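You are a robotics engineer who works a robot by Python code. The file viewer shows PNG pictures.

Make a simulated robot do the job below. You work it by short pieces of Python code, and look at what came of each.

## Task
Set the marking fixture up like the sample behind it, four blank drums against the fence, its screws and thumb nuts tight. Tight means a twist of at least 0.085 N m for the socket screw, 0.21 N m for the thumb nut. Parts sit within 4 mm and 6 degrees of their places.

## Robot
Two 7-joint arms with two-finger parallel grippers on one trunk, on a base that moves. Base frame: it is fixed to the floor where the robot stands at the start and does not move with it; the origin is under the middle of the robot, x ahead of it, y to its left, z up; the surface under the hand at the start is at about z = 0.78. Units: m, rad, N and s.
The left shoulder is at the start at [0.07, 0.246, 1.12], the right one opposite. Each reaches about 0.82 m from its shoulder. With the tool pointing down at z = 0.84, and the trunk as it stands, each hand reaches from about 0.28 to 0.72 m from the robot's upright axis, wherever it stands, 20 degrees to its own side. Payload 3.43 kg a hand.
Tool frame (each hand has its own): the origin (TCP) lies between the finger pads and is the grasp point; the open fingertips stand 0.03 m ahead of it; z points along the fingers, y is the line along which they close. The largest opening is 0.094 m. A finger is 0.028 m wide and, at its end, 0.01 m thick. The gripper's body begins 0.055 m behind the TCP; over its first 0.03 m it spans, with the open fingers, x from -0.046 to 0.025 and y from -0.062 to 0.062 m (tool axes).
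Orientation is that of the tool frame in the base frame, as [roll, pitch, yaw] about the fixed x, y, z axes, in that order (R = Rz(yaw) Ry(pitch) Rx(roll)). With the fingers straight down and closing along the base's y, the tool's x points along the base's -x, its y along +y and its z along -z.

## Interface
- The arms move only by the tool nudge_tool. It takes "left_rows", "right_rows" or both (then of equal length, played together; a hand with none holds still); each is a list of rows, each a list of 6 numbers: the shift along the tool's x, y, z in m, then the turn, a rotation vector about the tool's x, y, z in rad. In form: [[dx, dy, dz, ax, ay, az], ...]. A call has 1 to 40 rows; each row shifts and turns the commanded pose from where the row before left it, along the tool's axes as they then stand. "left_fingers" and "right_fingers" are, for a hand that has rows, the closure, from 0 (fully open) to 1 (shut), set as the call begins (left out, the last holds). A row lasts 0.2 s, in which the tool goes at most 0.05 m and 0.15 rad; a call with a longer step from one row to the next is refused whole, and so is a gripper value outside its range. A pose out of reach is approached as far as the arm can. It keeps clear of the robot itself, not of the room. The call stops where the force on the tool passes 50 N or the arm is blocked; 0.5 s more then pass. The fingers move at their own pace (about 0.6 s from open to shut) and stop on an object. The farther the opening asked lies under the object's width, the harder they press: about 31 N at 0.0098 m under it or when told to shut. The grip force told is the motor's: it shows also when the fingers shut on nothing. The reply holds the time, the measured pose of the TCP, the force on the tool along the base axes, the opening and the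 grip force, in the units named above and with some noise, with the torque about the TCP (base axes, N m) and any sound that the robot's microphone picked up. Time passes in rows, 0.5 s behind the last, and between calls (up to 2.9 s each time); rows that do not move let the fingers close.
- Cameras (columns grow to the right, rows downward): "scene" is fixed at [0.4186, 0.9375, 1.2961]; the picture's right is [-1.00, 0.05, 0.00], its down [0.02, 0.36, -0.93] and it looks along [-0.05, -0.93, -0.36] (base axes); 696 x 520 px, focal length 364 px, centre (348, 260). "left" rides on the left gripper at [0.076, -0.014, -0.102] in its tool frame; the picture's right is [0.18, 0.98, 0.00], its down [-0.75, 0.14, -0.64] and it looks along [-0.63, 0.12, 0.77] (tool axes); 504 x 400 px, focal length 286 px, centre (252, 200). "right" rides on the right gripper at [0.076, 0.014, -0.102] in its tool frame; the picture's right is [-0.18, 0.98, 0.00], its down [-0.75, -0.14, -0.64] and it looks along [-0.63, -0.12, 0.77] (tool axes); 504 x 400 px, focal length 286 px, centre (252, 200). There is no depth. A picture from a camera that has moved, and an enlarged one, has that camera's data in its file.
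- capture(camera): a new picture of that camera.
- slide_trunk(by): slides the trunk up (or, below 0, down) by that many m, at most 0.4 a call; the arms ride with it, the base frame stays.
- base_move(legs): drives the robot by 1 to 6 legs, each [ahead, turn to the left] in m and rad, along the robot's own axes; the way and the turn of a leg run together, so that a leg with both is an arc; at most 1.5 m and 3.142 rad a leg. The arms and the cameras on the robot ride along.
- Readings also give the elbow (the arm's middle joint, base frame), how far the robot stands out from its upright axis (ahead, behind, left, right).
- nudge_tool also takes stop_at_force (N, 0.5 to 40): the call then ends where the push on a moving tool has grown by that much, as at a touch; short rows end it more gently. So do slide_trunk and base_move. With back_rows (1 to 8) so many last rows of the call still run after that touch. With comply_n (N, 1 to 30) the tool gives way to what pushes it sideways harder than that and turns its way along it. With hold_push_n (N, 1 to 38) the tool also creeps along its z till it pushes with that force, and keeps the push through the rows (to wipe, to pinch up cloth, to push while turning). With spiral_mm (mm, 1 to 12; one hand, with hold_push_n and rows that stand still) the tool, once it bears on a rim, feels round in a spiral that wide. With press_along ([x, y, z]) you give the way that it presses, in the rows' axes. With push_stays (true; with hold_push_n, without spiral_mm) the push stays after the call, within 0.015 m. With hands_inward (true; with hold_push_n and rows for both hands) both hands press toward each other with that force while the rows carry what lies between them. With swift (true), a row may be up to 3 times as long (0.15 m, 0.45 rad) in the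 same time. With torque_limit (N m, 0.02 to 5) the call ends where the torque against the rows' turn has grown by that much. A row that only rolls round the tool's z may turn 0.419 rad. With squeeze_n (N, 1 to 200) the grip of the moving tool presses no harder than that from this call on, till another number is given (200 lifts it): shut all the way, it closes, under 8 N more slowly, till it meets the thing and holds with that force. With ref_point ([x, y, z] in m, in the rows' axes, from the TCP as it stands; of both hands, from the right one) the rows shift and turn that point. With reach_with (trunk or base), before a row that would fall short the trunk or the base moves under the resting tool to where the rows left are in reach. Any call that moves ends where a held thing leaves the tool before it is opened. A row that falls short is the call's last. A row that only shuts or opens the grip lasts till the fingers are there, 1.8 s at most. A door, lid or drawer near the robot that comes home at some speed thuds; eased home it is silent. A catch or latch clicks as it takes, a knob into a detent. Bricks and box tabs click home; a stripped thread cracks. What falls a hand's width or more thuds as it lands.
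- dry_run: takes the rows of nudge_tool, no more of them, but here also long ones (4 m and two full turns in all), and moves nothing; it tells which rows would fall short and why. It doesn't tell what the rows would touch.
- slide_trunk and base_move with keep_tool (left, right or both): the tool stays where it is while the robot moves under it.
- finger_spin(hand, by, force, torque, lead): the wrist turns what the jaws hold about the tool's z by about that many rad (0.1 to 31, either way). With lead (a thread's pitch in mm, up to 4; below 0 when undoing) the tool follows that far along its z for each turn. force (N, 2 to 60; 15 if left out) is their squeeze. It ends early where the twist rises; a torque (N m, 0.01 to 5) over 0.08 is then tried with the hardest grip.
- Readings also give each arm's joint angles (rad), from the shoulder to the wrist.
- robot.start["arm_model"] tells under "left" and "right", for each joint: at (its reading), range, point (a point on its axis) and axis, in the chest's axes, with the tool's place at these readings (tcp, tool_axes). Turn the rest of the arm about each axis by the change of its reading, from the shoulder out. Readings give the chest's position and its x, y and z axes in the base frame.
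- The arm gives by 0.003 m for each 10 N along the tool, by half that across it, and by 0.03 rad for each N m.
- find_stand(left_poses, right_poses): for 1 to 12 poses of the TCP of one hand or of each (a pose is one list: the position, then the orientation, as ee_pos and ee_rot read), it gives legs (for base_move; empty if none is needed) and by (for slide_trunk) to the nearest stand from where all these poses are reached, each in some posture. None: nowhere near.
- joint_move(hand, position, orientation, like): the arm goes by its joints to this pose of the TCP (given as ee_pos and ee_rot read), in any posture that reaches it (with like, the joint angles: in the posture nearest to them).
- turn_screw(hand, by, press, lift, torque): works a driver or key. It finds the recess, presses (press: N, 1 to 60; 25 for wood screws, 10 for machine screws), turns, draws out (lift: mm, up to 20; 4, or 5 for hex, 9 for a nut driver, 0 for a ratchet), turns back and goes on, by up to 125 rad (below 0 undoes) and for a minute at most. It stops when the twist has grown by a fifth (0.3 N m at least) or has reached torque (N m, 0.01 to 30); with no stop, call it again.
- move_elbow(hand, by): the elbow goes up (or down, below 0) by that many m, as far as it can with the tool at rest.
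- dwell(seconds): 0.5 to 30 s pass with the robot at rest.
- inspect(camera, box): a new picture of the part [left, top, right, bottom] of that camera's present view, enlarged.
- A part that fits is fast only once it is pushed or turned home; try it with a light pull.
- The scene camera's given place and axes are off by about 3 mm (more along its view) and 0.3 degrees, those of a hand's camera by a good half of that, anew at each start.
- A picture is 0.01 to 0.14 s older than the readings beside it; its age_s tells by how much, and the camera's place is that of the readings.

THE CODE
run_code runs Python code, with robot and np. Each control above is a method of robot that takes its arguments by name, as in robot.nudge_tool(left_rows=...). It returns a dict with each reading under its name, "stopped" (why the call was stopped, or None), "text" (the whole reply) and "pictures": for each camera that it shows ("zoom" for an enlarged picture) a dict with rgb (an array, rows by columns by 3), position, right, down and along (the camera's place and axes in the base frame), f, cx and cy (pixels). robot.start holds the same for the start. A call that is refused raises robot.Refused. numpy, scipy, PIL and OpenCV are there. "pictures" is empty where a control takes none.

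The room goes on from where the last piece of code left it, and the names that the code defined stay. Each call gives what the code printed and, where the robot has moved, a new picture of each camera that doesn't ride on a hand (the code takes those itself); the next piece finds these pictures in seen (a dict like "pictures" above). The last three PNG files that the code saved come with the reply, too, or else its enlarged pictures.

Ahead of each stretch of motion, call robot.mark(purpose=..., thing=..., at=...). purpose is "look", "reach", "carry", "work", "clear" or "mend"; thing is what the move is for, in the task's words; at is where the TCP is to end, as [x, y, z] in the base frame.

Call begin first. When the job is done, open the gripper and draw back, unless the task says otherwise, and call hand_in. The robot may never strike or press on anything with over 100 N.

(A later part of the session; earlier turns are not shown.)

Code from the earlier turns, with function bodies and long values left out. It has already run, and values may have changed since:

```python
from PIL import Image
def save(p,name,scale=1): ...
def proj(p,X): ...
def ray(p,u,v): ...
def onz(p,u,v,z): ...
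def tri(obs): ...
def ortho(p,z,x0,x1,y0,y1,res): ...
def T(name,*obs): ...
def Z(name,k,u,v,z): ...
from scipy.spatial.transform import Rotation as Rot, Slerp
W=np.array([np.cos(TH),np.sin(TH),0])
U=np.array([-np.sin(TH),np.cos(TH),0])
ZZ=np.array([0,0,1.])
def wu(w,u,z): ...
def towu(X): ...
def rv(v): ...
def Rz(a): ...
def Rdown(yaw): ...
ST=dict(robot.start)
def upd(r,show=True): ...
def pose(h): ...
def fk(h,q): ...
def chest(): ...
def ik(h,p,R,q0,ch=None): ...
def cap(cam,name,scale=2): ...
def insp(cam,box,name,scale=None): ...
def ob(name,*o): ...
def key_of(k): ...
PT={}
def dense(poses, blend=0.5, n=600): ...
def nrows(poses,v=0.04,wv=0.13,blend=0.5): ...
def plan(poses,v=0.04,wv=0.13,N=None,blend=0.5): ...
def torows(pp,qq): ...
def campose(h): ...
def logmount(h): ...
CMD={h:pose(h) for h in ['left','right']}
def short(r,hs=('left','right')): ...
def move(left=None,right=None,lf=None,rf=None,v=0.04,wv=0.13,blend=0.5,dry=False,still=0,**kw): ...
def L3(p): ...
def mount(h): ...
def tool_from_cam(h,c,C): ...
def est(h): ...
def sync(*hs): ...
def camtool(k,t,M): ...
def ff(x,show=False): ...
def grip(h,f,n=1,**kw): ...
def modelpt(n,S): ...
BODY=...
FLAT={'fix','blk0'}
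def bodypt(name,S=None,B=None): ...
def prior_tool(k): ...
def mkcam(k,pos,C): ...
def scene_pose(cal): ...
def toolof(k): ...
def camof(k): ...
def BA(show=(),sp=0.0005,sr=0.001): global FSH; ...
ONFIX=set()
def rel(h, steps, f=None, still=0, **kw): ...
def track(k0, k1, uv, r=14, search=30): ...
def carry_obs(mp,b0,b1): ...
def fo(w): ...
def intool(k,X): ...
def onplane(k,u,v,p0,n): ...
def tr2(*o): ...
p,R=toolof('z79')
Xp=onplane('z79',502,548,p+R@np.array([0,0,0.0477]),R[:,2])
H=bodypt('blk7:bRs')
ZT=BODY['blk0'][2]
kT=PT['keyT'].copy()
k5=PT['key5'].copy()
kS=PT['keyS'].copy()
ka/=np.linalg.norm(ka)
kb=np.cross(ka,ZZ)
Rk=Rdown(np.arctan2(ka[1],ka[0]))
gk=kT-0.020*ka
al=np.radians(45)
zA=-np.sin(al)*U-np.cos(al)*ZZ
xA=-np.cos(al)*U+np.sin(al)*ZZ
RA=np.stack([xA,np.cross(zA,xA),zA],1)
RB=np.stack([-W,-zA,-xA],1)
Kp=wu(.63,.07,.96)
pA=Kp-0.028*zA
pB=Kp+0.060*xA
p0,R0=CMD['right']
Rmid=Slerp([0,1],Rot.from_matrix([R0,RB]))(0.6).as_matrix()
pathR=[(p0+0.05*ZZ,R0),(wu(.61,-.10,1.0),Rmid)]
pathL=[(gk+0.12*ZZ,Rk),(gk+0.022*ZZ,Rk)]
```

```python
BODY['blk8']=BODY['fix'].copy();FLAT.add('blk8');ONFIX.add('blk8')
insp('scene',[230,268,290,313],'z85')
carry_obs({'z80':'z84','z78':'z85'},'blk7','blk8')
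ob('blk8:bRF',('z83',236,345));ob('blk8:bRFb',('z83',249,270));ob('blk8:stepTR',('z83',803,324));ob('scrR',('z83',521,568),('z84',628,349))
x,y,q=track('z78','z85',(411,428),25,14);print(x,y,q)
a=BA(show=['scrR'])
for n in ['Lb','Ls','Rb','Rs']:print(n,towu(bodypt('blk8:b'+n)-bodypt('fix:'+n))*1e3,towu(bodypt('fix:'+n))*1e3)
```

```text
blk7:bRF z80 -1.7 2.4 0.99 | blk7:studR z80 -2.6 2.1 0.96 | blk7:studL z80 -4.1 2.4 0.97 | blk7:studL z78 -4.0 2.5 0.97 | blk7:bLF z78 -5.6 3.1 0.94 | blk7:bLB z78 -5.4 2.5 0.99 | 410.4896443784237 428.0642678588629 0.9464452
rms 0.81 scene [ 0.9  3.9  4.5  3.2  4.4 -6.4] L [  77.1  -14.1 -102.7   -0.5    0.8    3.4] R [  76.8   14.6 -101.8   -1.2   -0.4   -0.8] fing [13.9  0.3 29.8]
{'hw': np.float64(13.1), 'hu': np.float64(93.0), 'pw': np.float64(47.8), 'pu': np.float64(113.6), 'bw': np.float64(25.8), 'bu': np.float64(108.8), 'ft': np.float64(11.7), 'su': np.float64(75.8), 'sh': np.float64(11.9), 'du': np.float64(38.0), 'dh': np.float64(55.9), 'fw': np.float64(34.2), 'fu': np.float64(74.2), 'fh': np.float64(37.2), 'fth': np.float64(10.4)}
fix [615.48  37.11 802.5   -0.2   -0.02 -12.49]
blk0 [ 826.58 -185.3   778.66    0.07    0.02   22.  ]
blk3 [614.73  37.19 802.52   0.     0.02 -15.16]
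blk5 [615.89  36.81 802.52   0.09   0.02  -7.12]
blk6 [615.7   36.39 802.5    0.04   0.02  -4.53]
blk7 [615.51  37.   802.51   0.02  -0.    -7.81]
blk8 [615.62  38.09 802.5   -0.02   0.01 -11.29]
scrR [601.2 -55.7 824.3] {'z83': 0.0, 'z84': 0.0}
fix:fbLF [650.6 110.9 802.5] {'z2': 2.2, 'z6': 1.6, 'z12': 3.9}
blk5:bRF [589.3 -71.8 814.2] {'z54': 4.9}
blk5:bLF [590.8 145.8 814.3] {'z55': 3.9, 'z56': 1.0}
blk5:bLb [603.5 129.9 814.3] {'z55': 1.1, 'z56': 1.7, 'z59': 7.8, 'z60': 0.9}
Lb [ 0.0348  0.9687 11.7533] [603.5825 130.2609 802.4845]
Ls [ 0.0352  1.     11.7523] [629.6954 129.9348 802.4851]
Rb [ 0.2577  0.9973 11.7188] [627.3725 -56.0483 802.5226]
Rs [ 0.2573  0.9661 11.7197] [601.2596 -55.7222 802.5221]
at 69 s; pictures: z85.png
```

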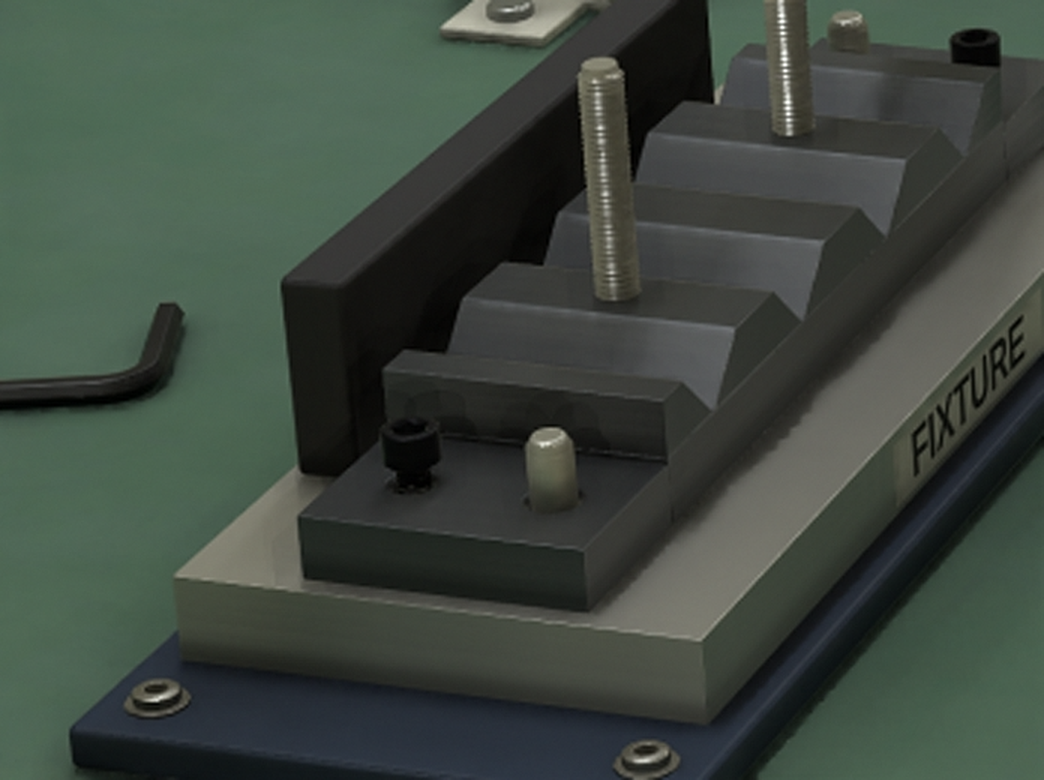

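```python
robot.mark(purpose='reach',thing='hex key for the socket screws',at=L3(gk))
sync('left','right')
move(left=[(gk+0.12*ZZ,Rk),(gk+0.012*ZZ,Rk)],right=pathR,lf=fo(0.026),rf=fo(0.03),v=0.035)
cap('left','l3');insp('left',[150,20,350,179],'z86');insp('scene',[195,255,265,307.5],'z87')
```

```text
t 72.5 stopped None
left wuz [795.9  69.6 820.6] dCMD [-0.4  0.7 -0.7] [-2.  4.  1.] F [ 0.   0.7 -0.1] T [ 0.01 -0.02 -0.02] w 0.0258 g 0.0 q [1.899, -0.251, 0.274, 0.963, 0.077, -1.105, 1.121]
right wuz [ 610.4 -101.2 1001.3] dCMD [ 0.4 -1.2  1.3] [-1. -1.  1.] F [-0.1 -0.1 -0.4] T [ 0.01  0.01 -0.01] w 0.0305 g 0.1 q [2.445, 0.904, 0.764, 2.143, -0.553, -1.056, 1.094]
  > left joints allow a turn about the tool's z of: [4.538, -1.396]
  > right joints allow a turn about the tool's z of: [3.142, -4.538]
at 72 s; pictures: scene, l3.png, z86.png, z87.png
```

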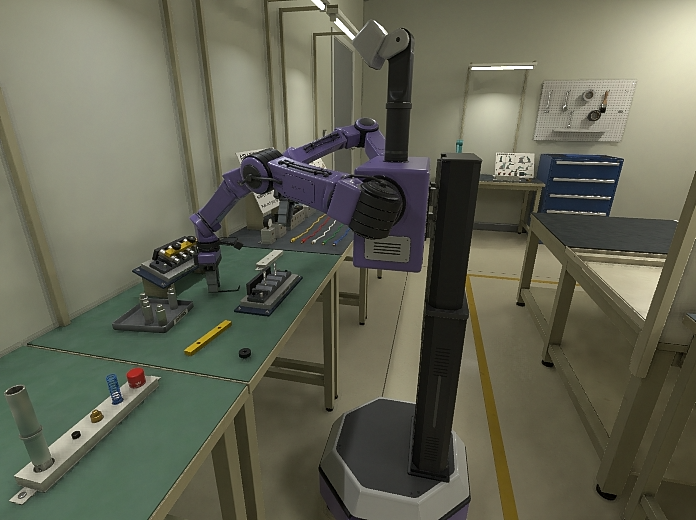

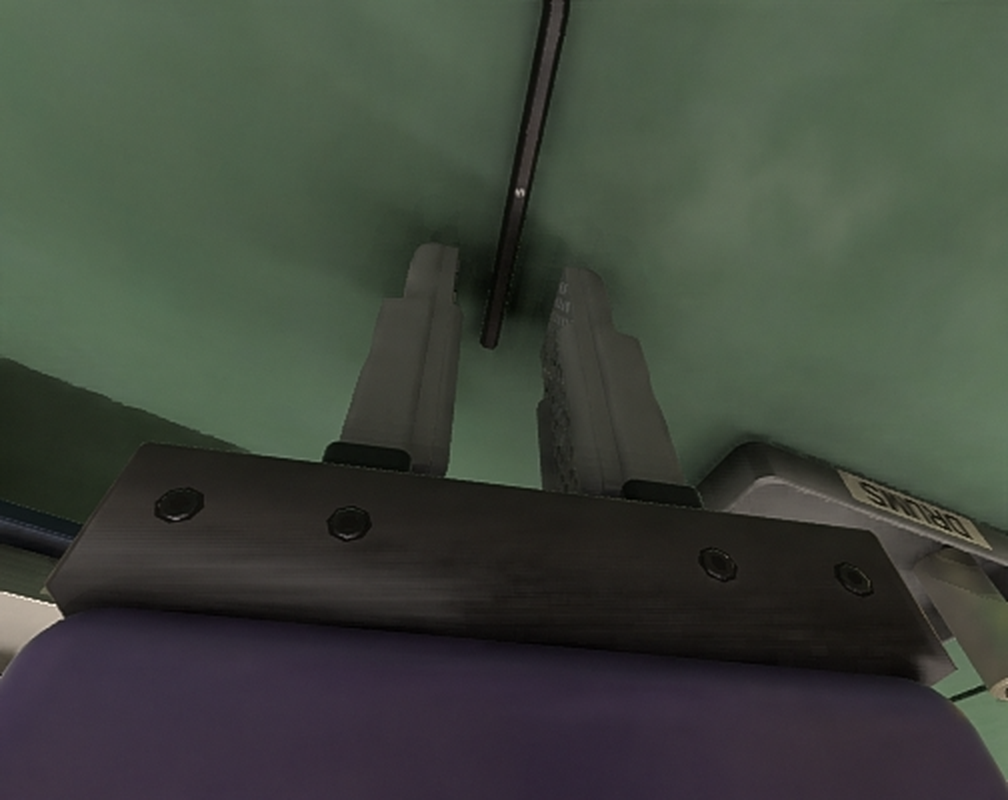

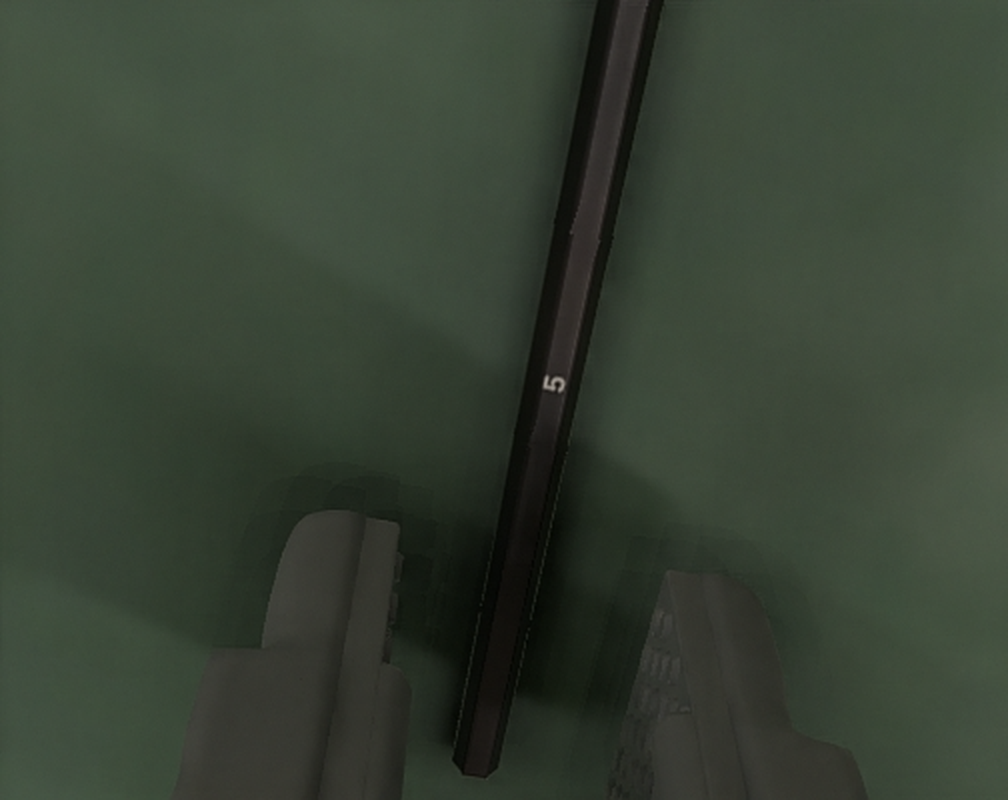

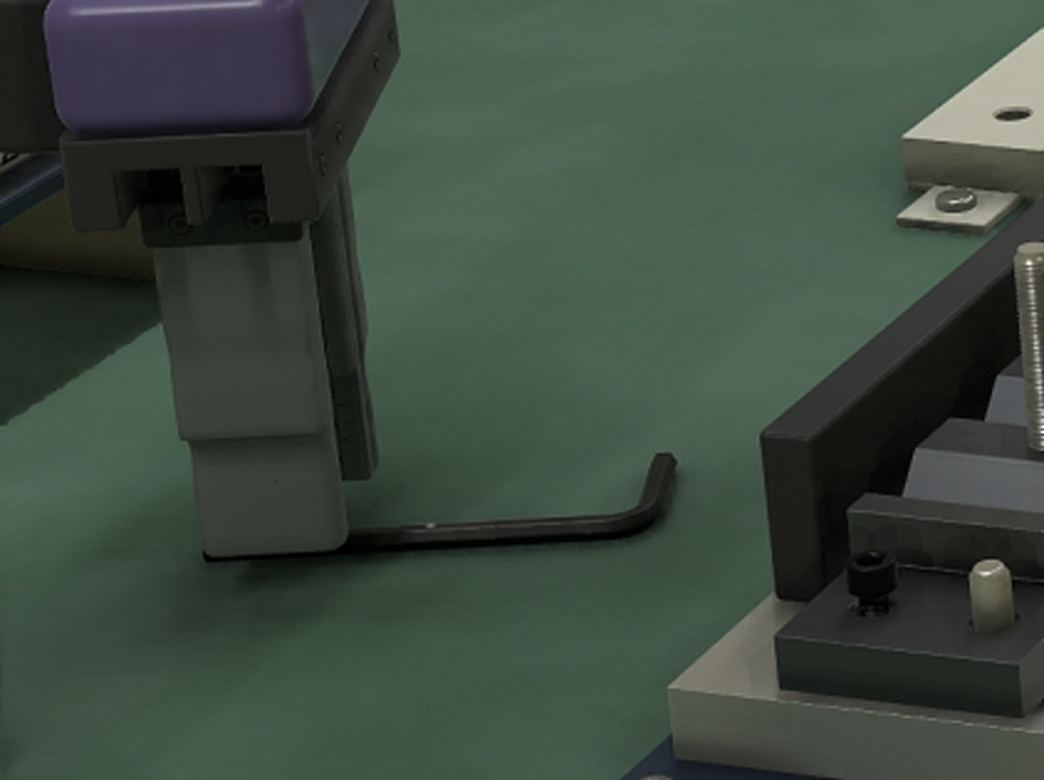

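```python
c=camof('z86')
A_=intool('z86',onz(c,475,764,ZT+.0025));B_=intool('z86',onz(c,630,0,ZT+.005));print(A_,B_,intool('z86',onz(c,554,384,ZT+.005)))
yaw=np.arctan2(B_[1]-A_[1],B_[0]-A_[0]);y0=A_[1]-A_[0]*np.tan(yaw);print(yaw,y0)
p,R=toolof('z86');d=towu(R@np.array([0,y0,0]))
rel('left',[(d[0],d[1],-4,0,0,-yaw*1e3),(0,0,-4),(0,0,-2),(0,0,-1.5),(0,0,-1.5),(0,0,-1)],stop_at_force=3)
```

```text
[-19.55  -0.6   39.58] [59.85 -0.76 37.33] [27.43 -0.61 37.23]
-0.0020151106225545458 -0.6393954659949622
t 74.5 stopped stopped in row 6 (left hand): the force on the tool changed by as much as was asked; the commanded pose now lies on the row's line, as far along as the tool got
left wuz [796.8  68.4 809.5] dCMD [ 0.4 -1.   2.7] [-0. -1. -2.] F [-0.4  0.4  0.5] T [ 0.   -0.01 -0.02] w 0.0257 g 0.0 q [1.866, -0.258, 0.265, 0.937, 0.073, -1.096, 1.117]
  > left joints allow a turn about the tool's z of: [4.538, -1.396]
  > stopped in row 6 (left hand): the force on the tool changed by as much as was asked; the commanded pose now lies on the row's line, as far along as the tool got
at 74 s; pictures: scene
```

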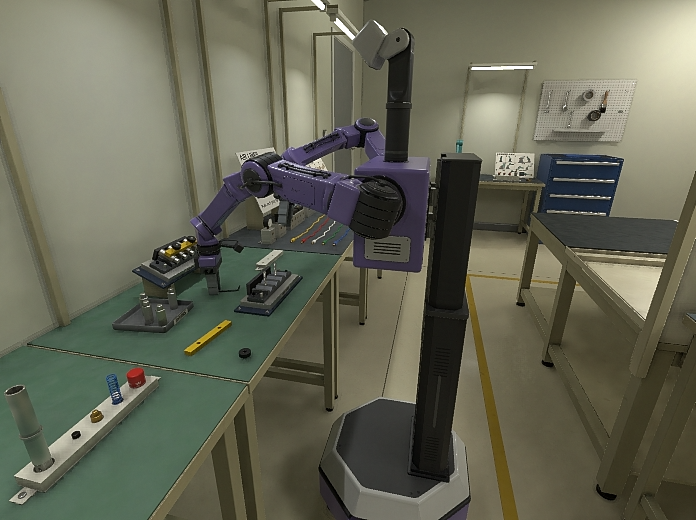

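```python
rel('left',[(0,0,0.2)],f=1.0,still=2)
KEYPOSE=est('left')
insp('left',[150,20,350,179],'z88');insp('scene',[195,255,265,307.5],'z89')
```

```text
t 75.4 stopped None
left wuz [796.9  68.3 809.5] dCMD [-0.8 -0.4 -0.1] [-0.  1.  0.] F [-0.5 -0.1  0.5] T [-0.    0.05  0.02] w 0.0045 g 30.6 q [1.864, -0.258, 0.265, 0.935, 0.073, -1.1, 1.117]
  > left joints allow a turn about the tool's z of: [4.538, -1.396]
at 75 s; pictures: scene, z88.png, z89.png
```

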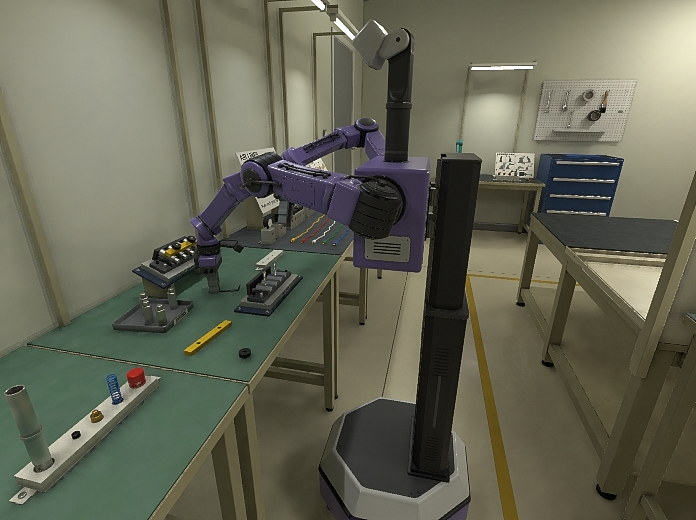

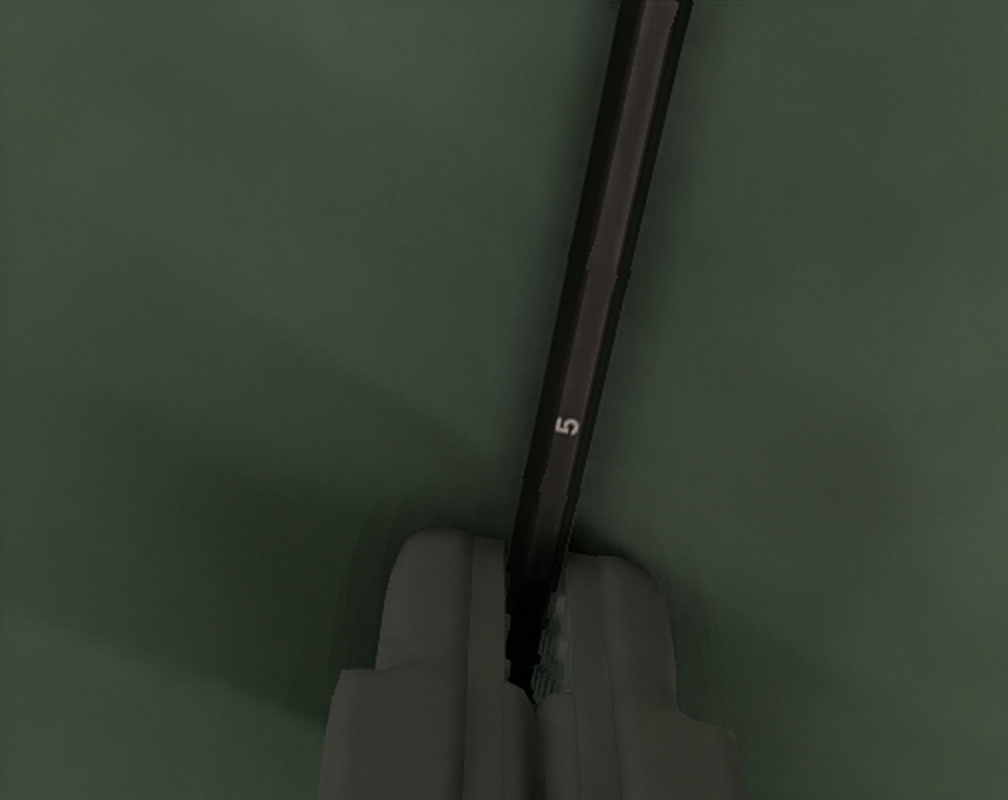

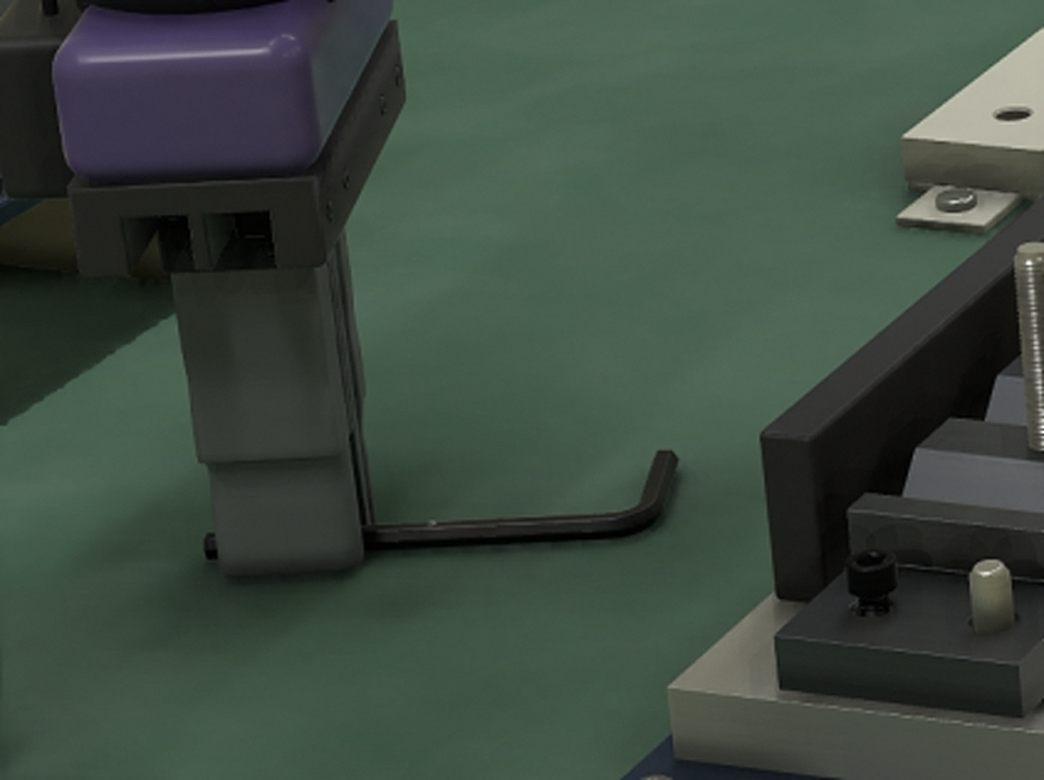

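```python
robot.mark(purpose='carry',thing='hex key to the right hand',at=L3(pA))
sync('left','right');p0,R0=CMD['left']
move(left=[(p0+0.085*ZZ,R0),(pA,RA)],right=[(pB+0.10*xA,RB),(pB+0.062*xA,RB)],v=0.035,wv=0.13)
cap('left','l4');cap('right','r12');insp('scene',[205,170,335,267.5],'z90')
```

```text
t 79.1 stopped None
left wuz [629.4  88.9 979.7] dCMD [-0.6 -0.9 -0.1] [ 0. -1.  6.] F [-0.5  0.2  0.7] T [-0.01 -0.02 -0.02] w 0.0045 g 31.7 q [2.587, 0.414, 0.363, 2.084, 0.639, -0.661, 1.45]
right wuz [ 629.8  -16.8 1045.7] dCMD [-0.2 -0.5 -0.6] [ 0.  1. -1.] F [1.  0.2 0.6] T [-0.01 -0.    0.04] w 0.0305 g 0.1 q [2.272, 0.826, 0.976, 2.04, -0.368, -0.838, 0.923]
  > left joints allow a turn about the tool's z of: [5.76, -1.92]
  > right joints allow a turn about the tool's z of: [3.142, -4.712]
at 79 s; pictures: scene, l4.png, r12.png, z90.png
```

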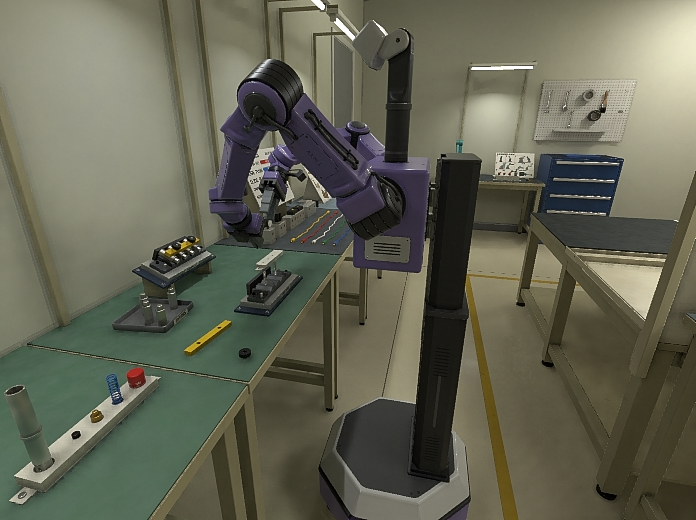

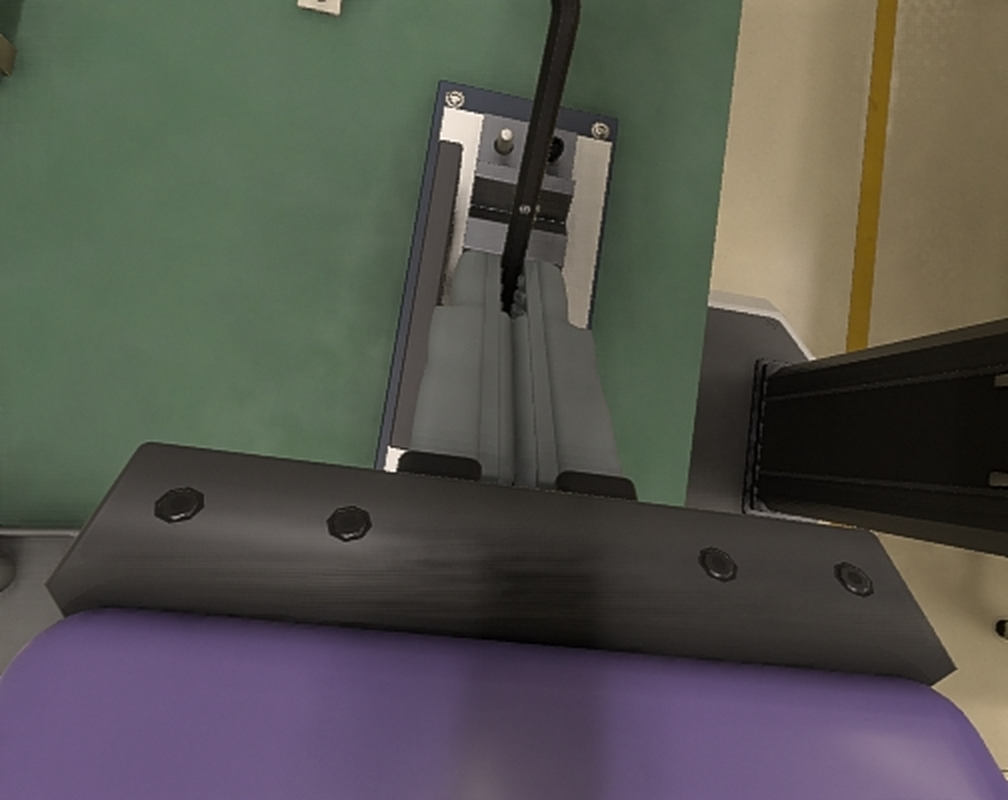

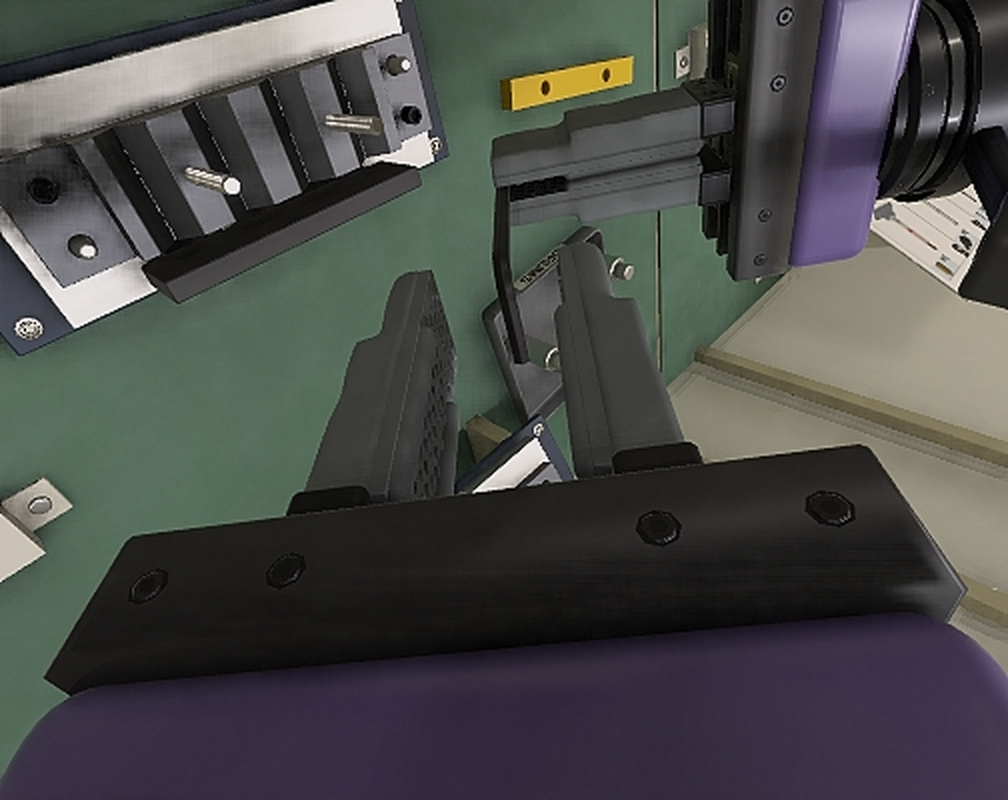

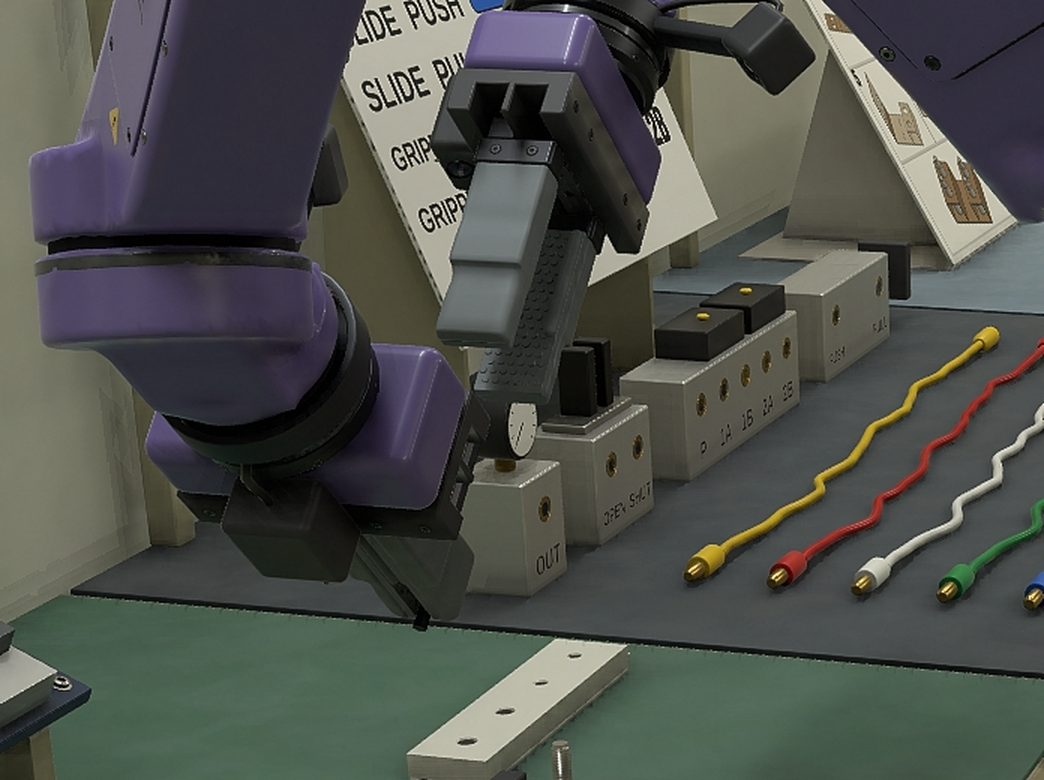

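```python
insp('right',[190,60,350,187],'z91');insp('left',[180,0,380,159],'z92')
pAk,RAk=toolof('z92');pBk,RBk=toolof('z91')
# key model in the left tool frame
KM={'tip':[-.0190,0,.0277],'five':[.0283,0,.0252],'fing':[.014,0,.0277],'corner':[.0734,0,.0277],'short':[.0734,-.033,.0277]}
im=Image.open('z91.png').convert('RGB');from PIL import ImageDraw;dr=ImageDraw.Draw(im)
for n,x in KM.items():
    X=pAk+RAk@np.array(x);uv=proj(camof('z91'),X);print(n,(RBk.T@(X-pBk)*1e3).round(1),uv.round(0),proj(camof('z92'),X).round(0),proj(camof('z90'),X).round(0))
    dr.ellipse([uv[0]-3,uv[1]-3,uv[0]+3,uv[1]+3],outline='red')
im.save('t.png')
```

```text
tip [  0.9   0.1 140.4] [390. 142.] [328. 921.] [419. 624.]
five [ 0.7  2.6 93.1] [412. 281.] [415. 525.] [449. 508.]
fing [  0.7   0.1 107.4] [390. 237.] [384. 656.] [441. 545.]
corner [ 0.5  0.1 48. ] [389. 480.] [542. -92.] [481. 407.]
short [-32.5   0.3  48.1] [451. 765.] [  81. -200.] [399. 401.]
at 79 s; pictures: z91.png, z92.png, t.png
```

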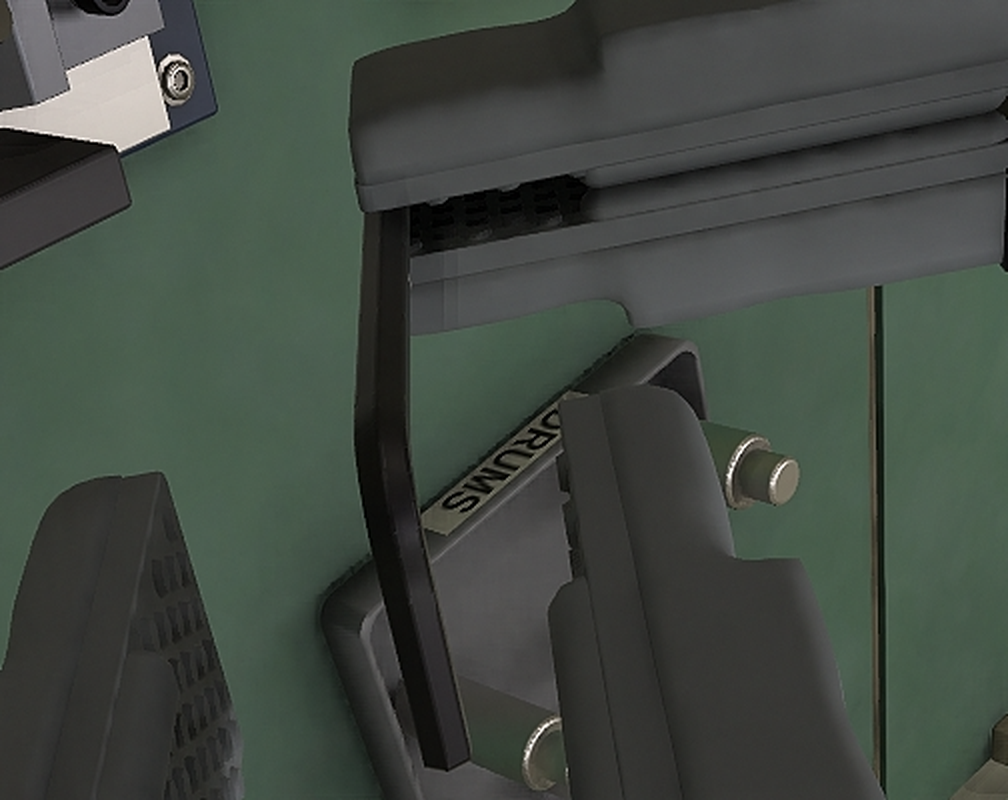

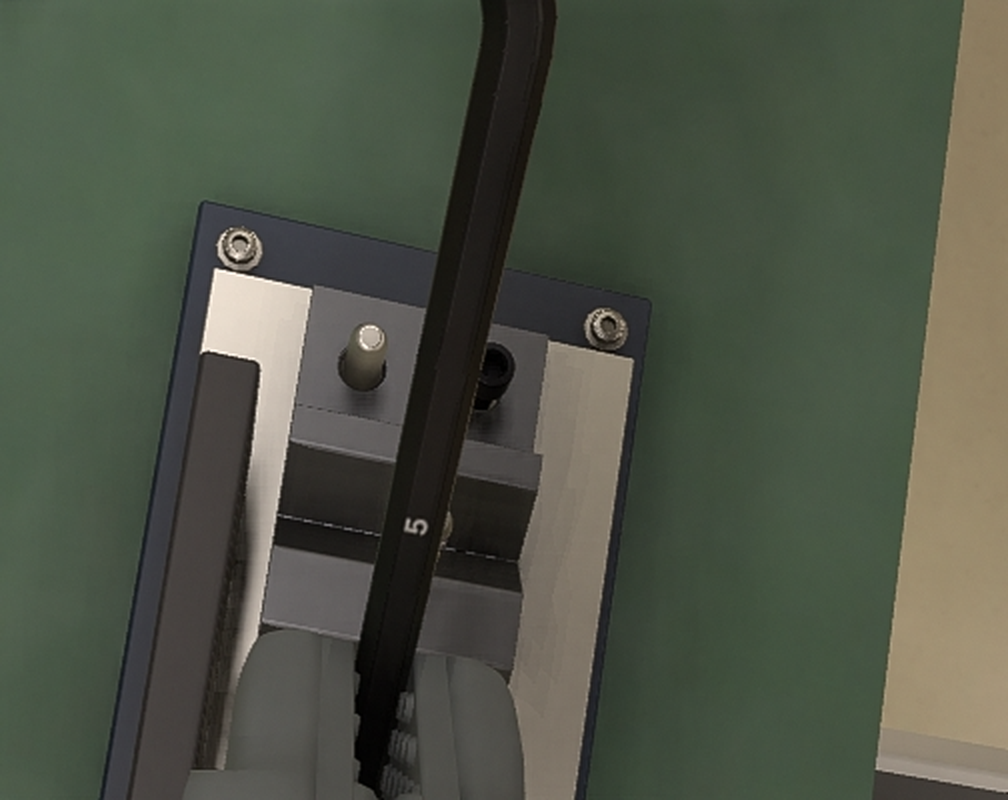

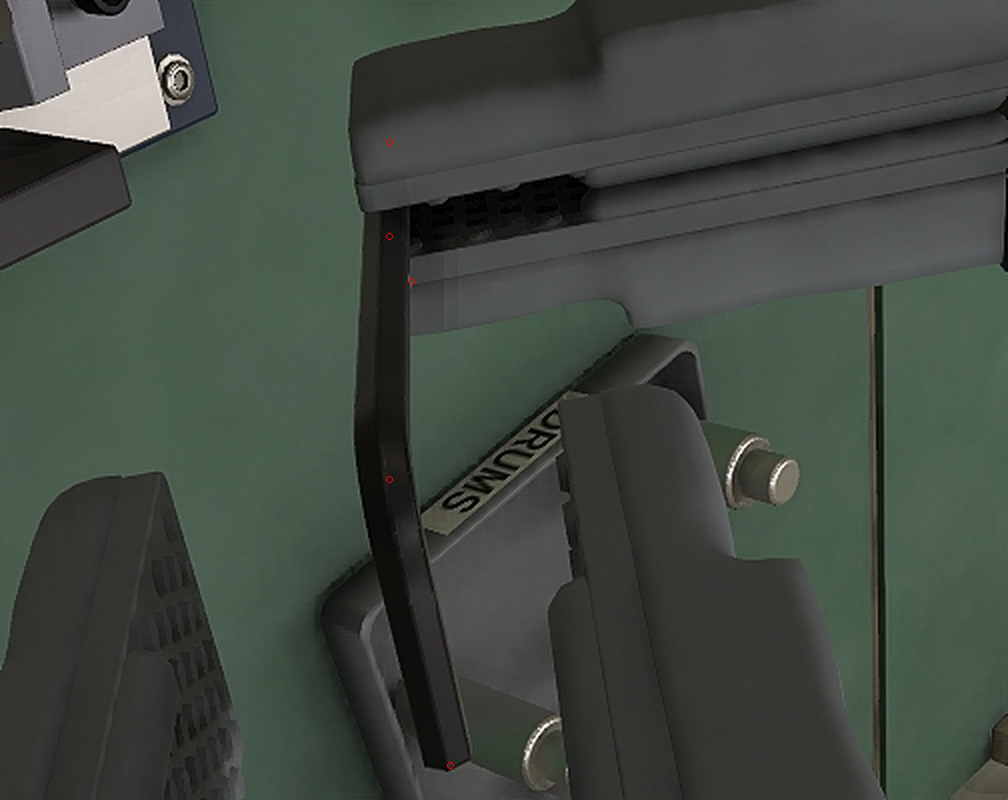

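```python
def relt(h,steps,f=None,still=0,**kw):
    # steps in tool axes, mm / mrad
    rows=[list(map(float,np.r_[s_,np.zeros(6-len(s_))]/1000)) for s_ in steps]+[[0.]*6]*still
    a={h+'_rows':rows}
    if f is not None:a[h+'_fingers']=float(f)
    r=upd(robot.nudge_tool(**a,**kw),False);sync(h);short(r,[h]);logmount(h);return r
robot.mark(purpose='reach',thing='hex key, bend end',at=L3(pB))
relt('right',[(0.3,-0.2,9),(0.4,-0.15,17),(0,0,17),(0,0,12),(0,0,7)],f=fo(0.02))
insp('right',[190,70,330,181],'z93');insp('left',[180,0,380,159],'z94');insp('scene',[235,180,305,232.5],'z95')
pAk,RAk=toolof('z94');pBk,RBk=toolof('z93')
for n,x in KM.items():
    X=pAk+RAk@np.array(x);uv=proj(camof('z93'),X);print(n,(RBk.T@(X-pBk)*1e3).round(1),uv.round(0))
for sy in (1,-1):
  for sx in (1,-1): print(sx,sy,proj(camof('z94'),pBk+RBk@np.array([sx*.0139,sy*(ST['right_width']/2+.0003),.0298])).round(0))
```

```text
t 80.6 stopped None
right wuz [ 629.4   27.1 1002.4] dCMD [0.5 0.5 0.3] [1. 0. 1.] F [ 0.3  0.9 -0.5] T [ 0.02 -0.06  0.02] w 0.0203 g 0.1 q [2.182, 0.67, 0.958, 2.021, -0.443, -0.642, 0.89]
  > right joints allow a turn about the tool's z of: [3.142, -4.538]
tip [-0.8  0.7 79.3] [454. 327.]
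five [-0.9  3.1 32. ] [488. 588.]
fing [-0.9  0.6 46.3] [454. 501.]
corner [ -1.1   0.5 -13.1] [ 456. 1000.]
short [-34.1   0.7 -13. ] [ 548. 1355.]
1 1 [589. 565.]
-1 1 [272. 506.]
1 -1 [564. 478.]
-1 -1 [284. 424.]
at 81 s; pictures: scene, z93.png, z94.png, z95.png
```

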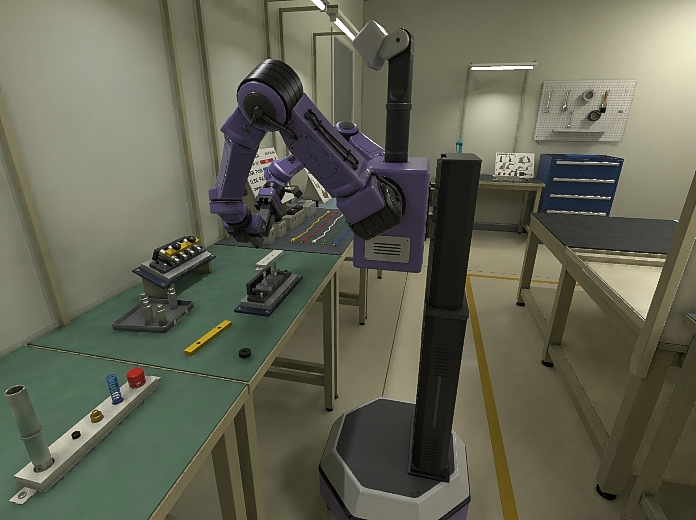

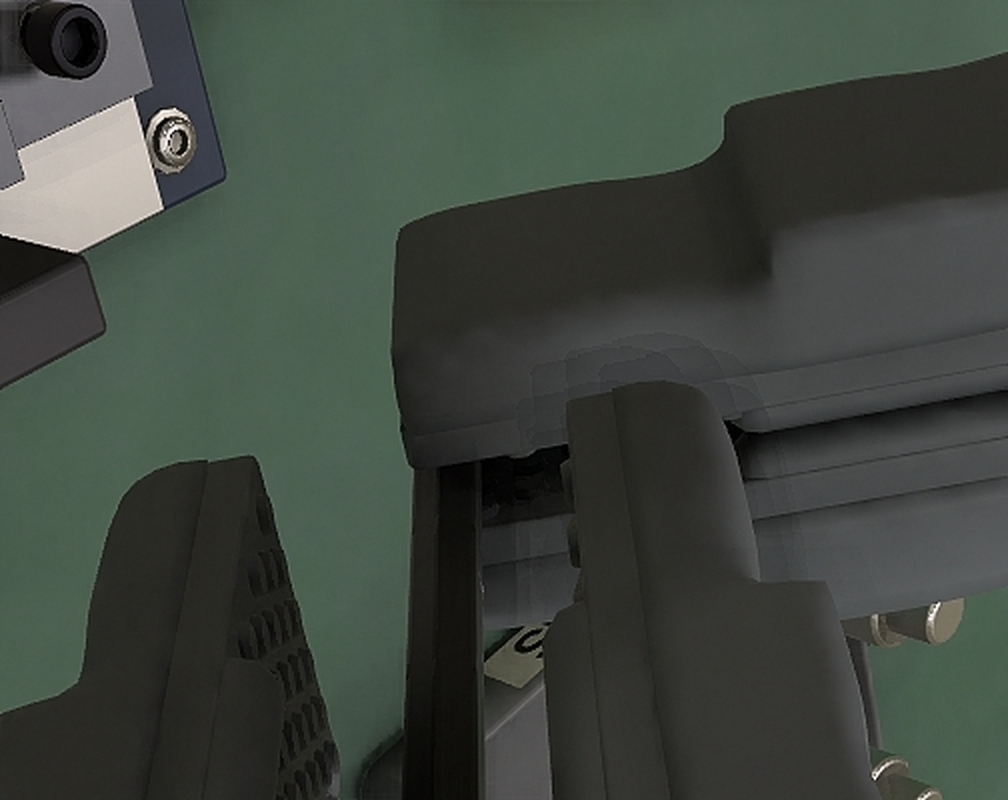

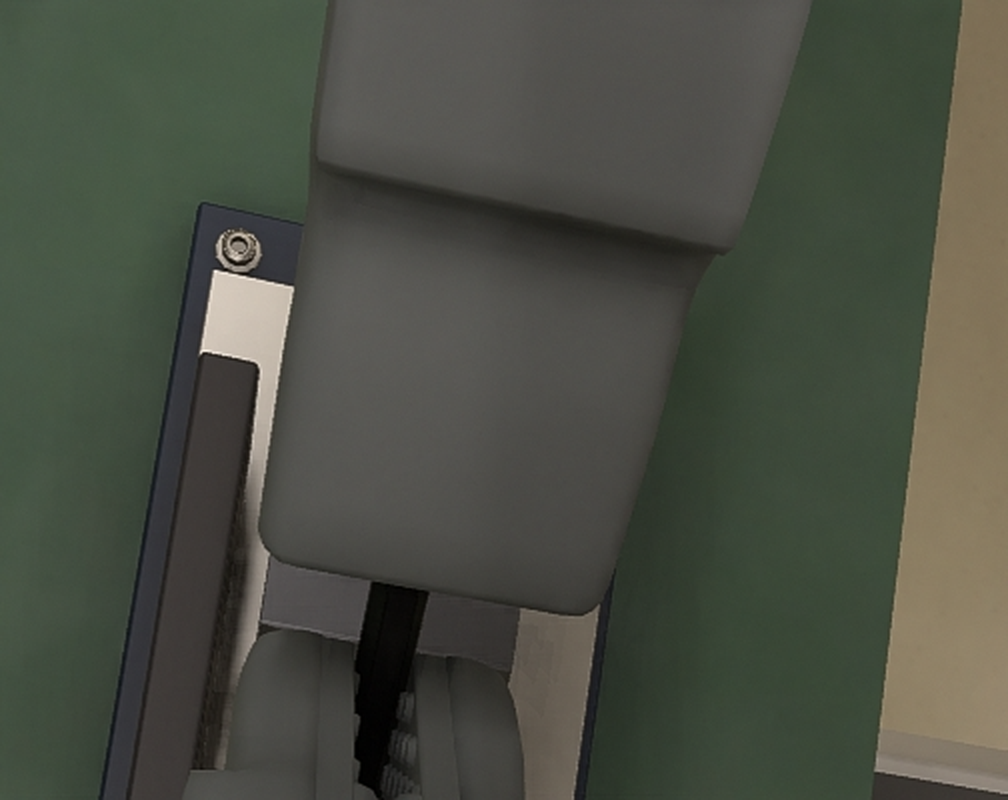

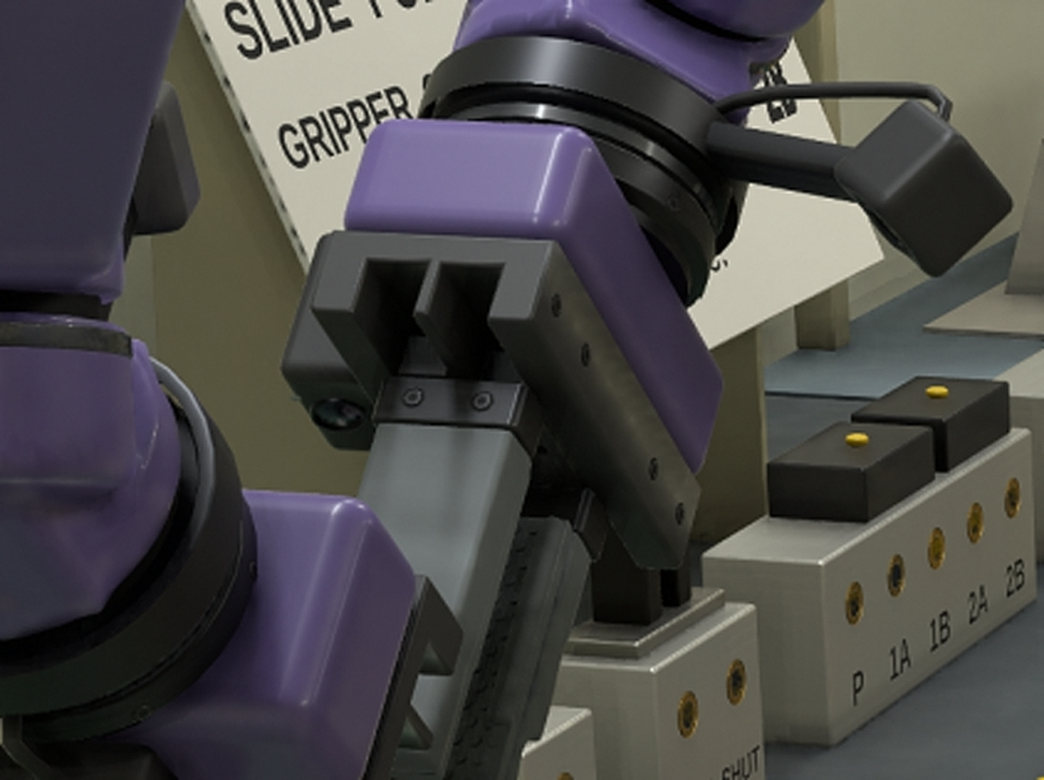

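```python
for sx in (1,-1): print(proj(camof('z94'),pBk+RBk@np.array([sx*.0139,0.019,.028])).round(0))
relt('right',[(-0.7,0,0)],f=1.0,still=2)
print(ST['left_ft_force'],ST['left_torque'])
insp('right',[190,70,330,181],'z96');insp('left',[180,0,380,159],'z97')
```

```text
[607. 587.]
[270. 525.]
t 81.5 stopped None
right wuz [ 628.7   27.7 1001.6] dCMD [-0.1  0.3 -0.3] [ 0. -0. -0.] F [-1.3  0.6  0.4] T [-0.03  0.04  0.04] w 0.0079 g 30.9 q [2.18, 0.668, 0.962, 2.018, -0.442, -0.646, 0.888]
  > right joints allow a turn about the tool's z of: [3.142, -4.538]
[1.5, 0.0, 0.8] [-0.04, 0.08, 0.11]
at 82 s; pictures: scene, z96.png, z97.png
```

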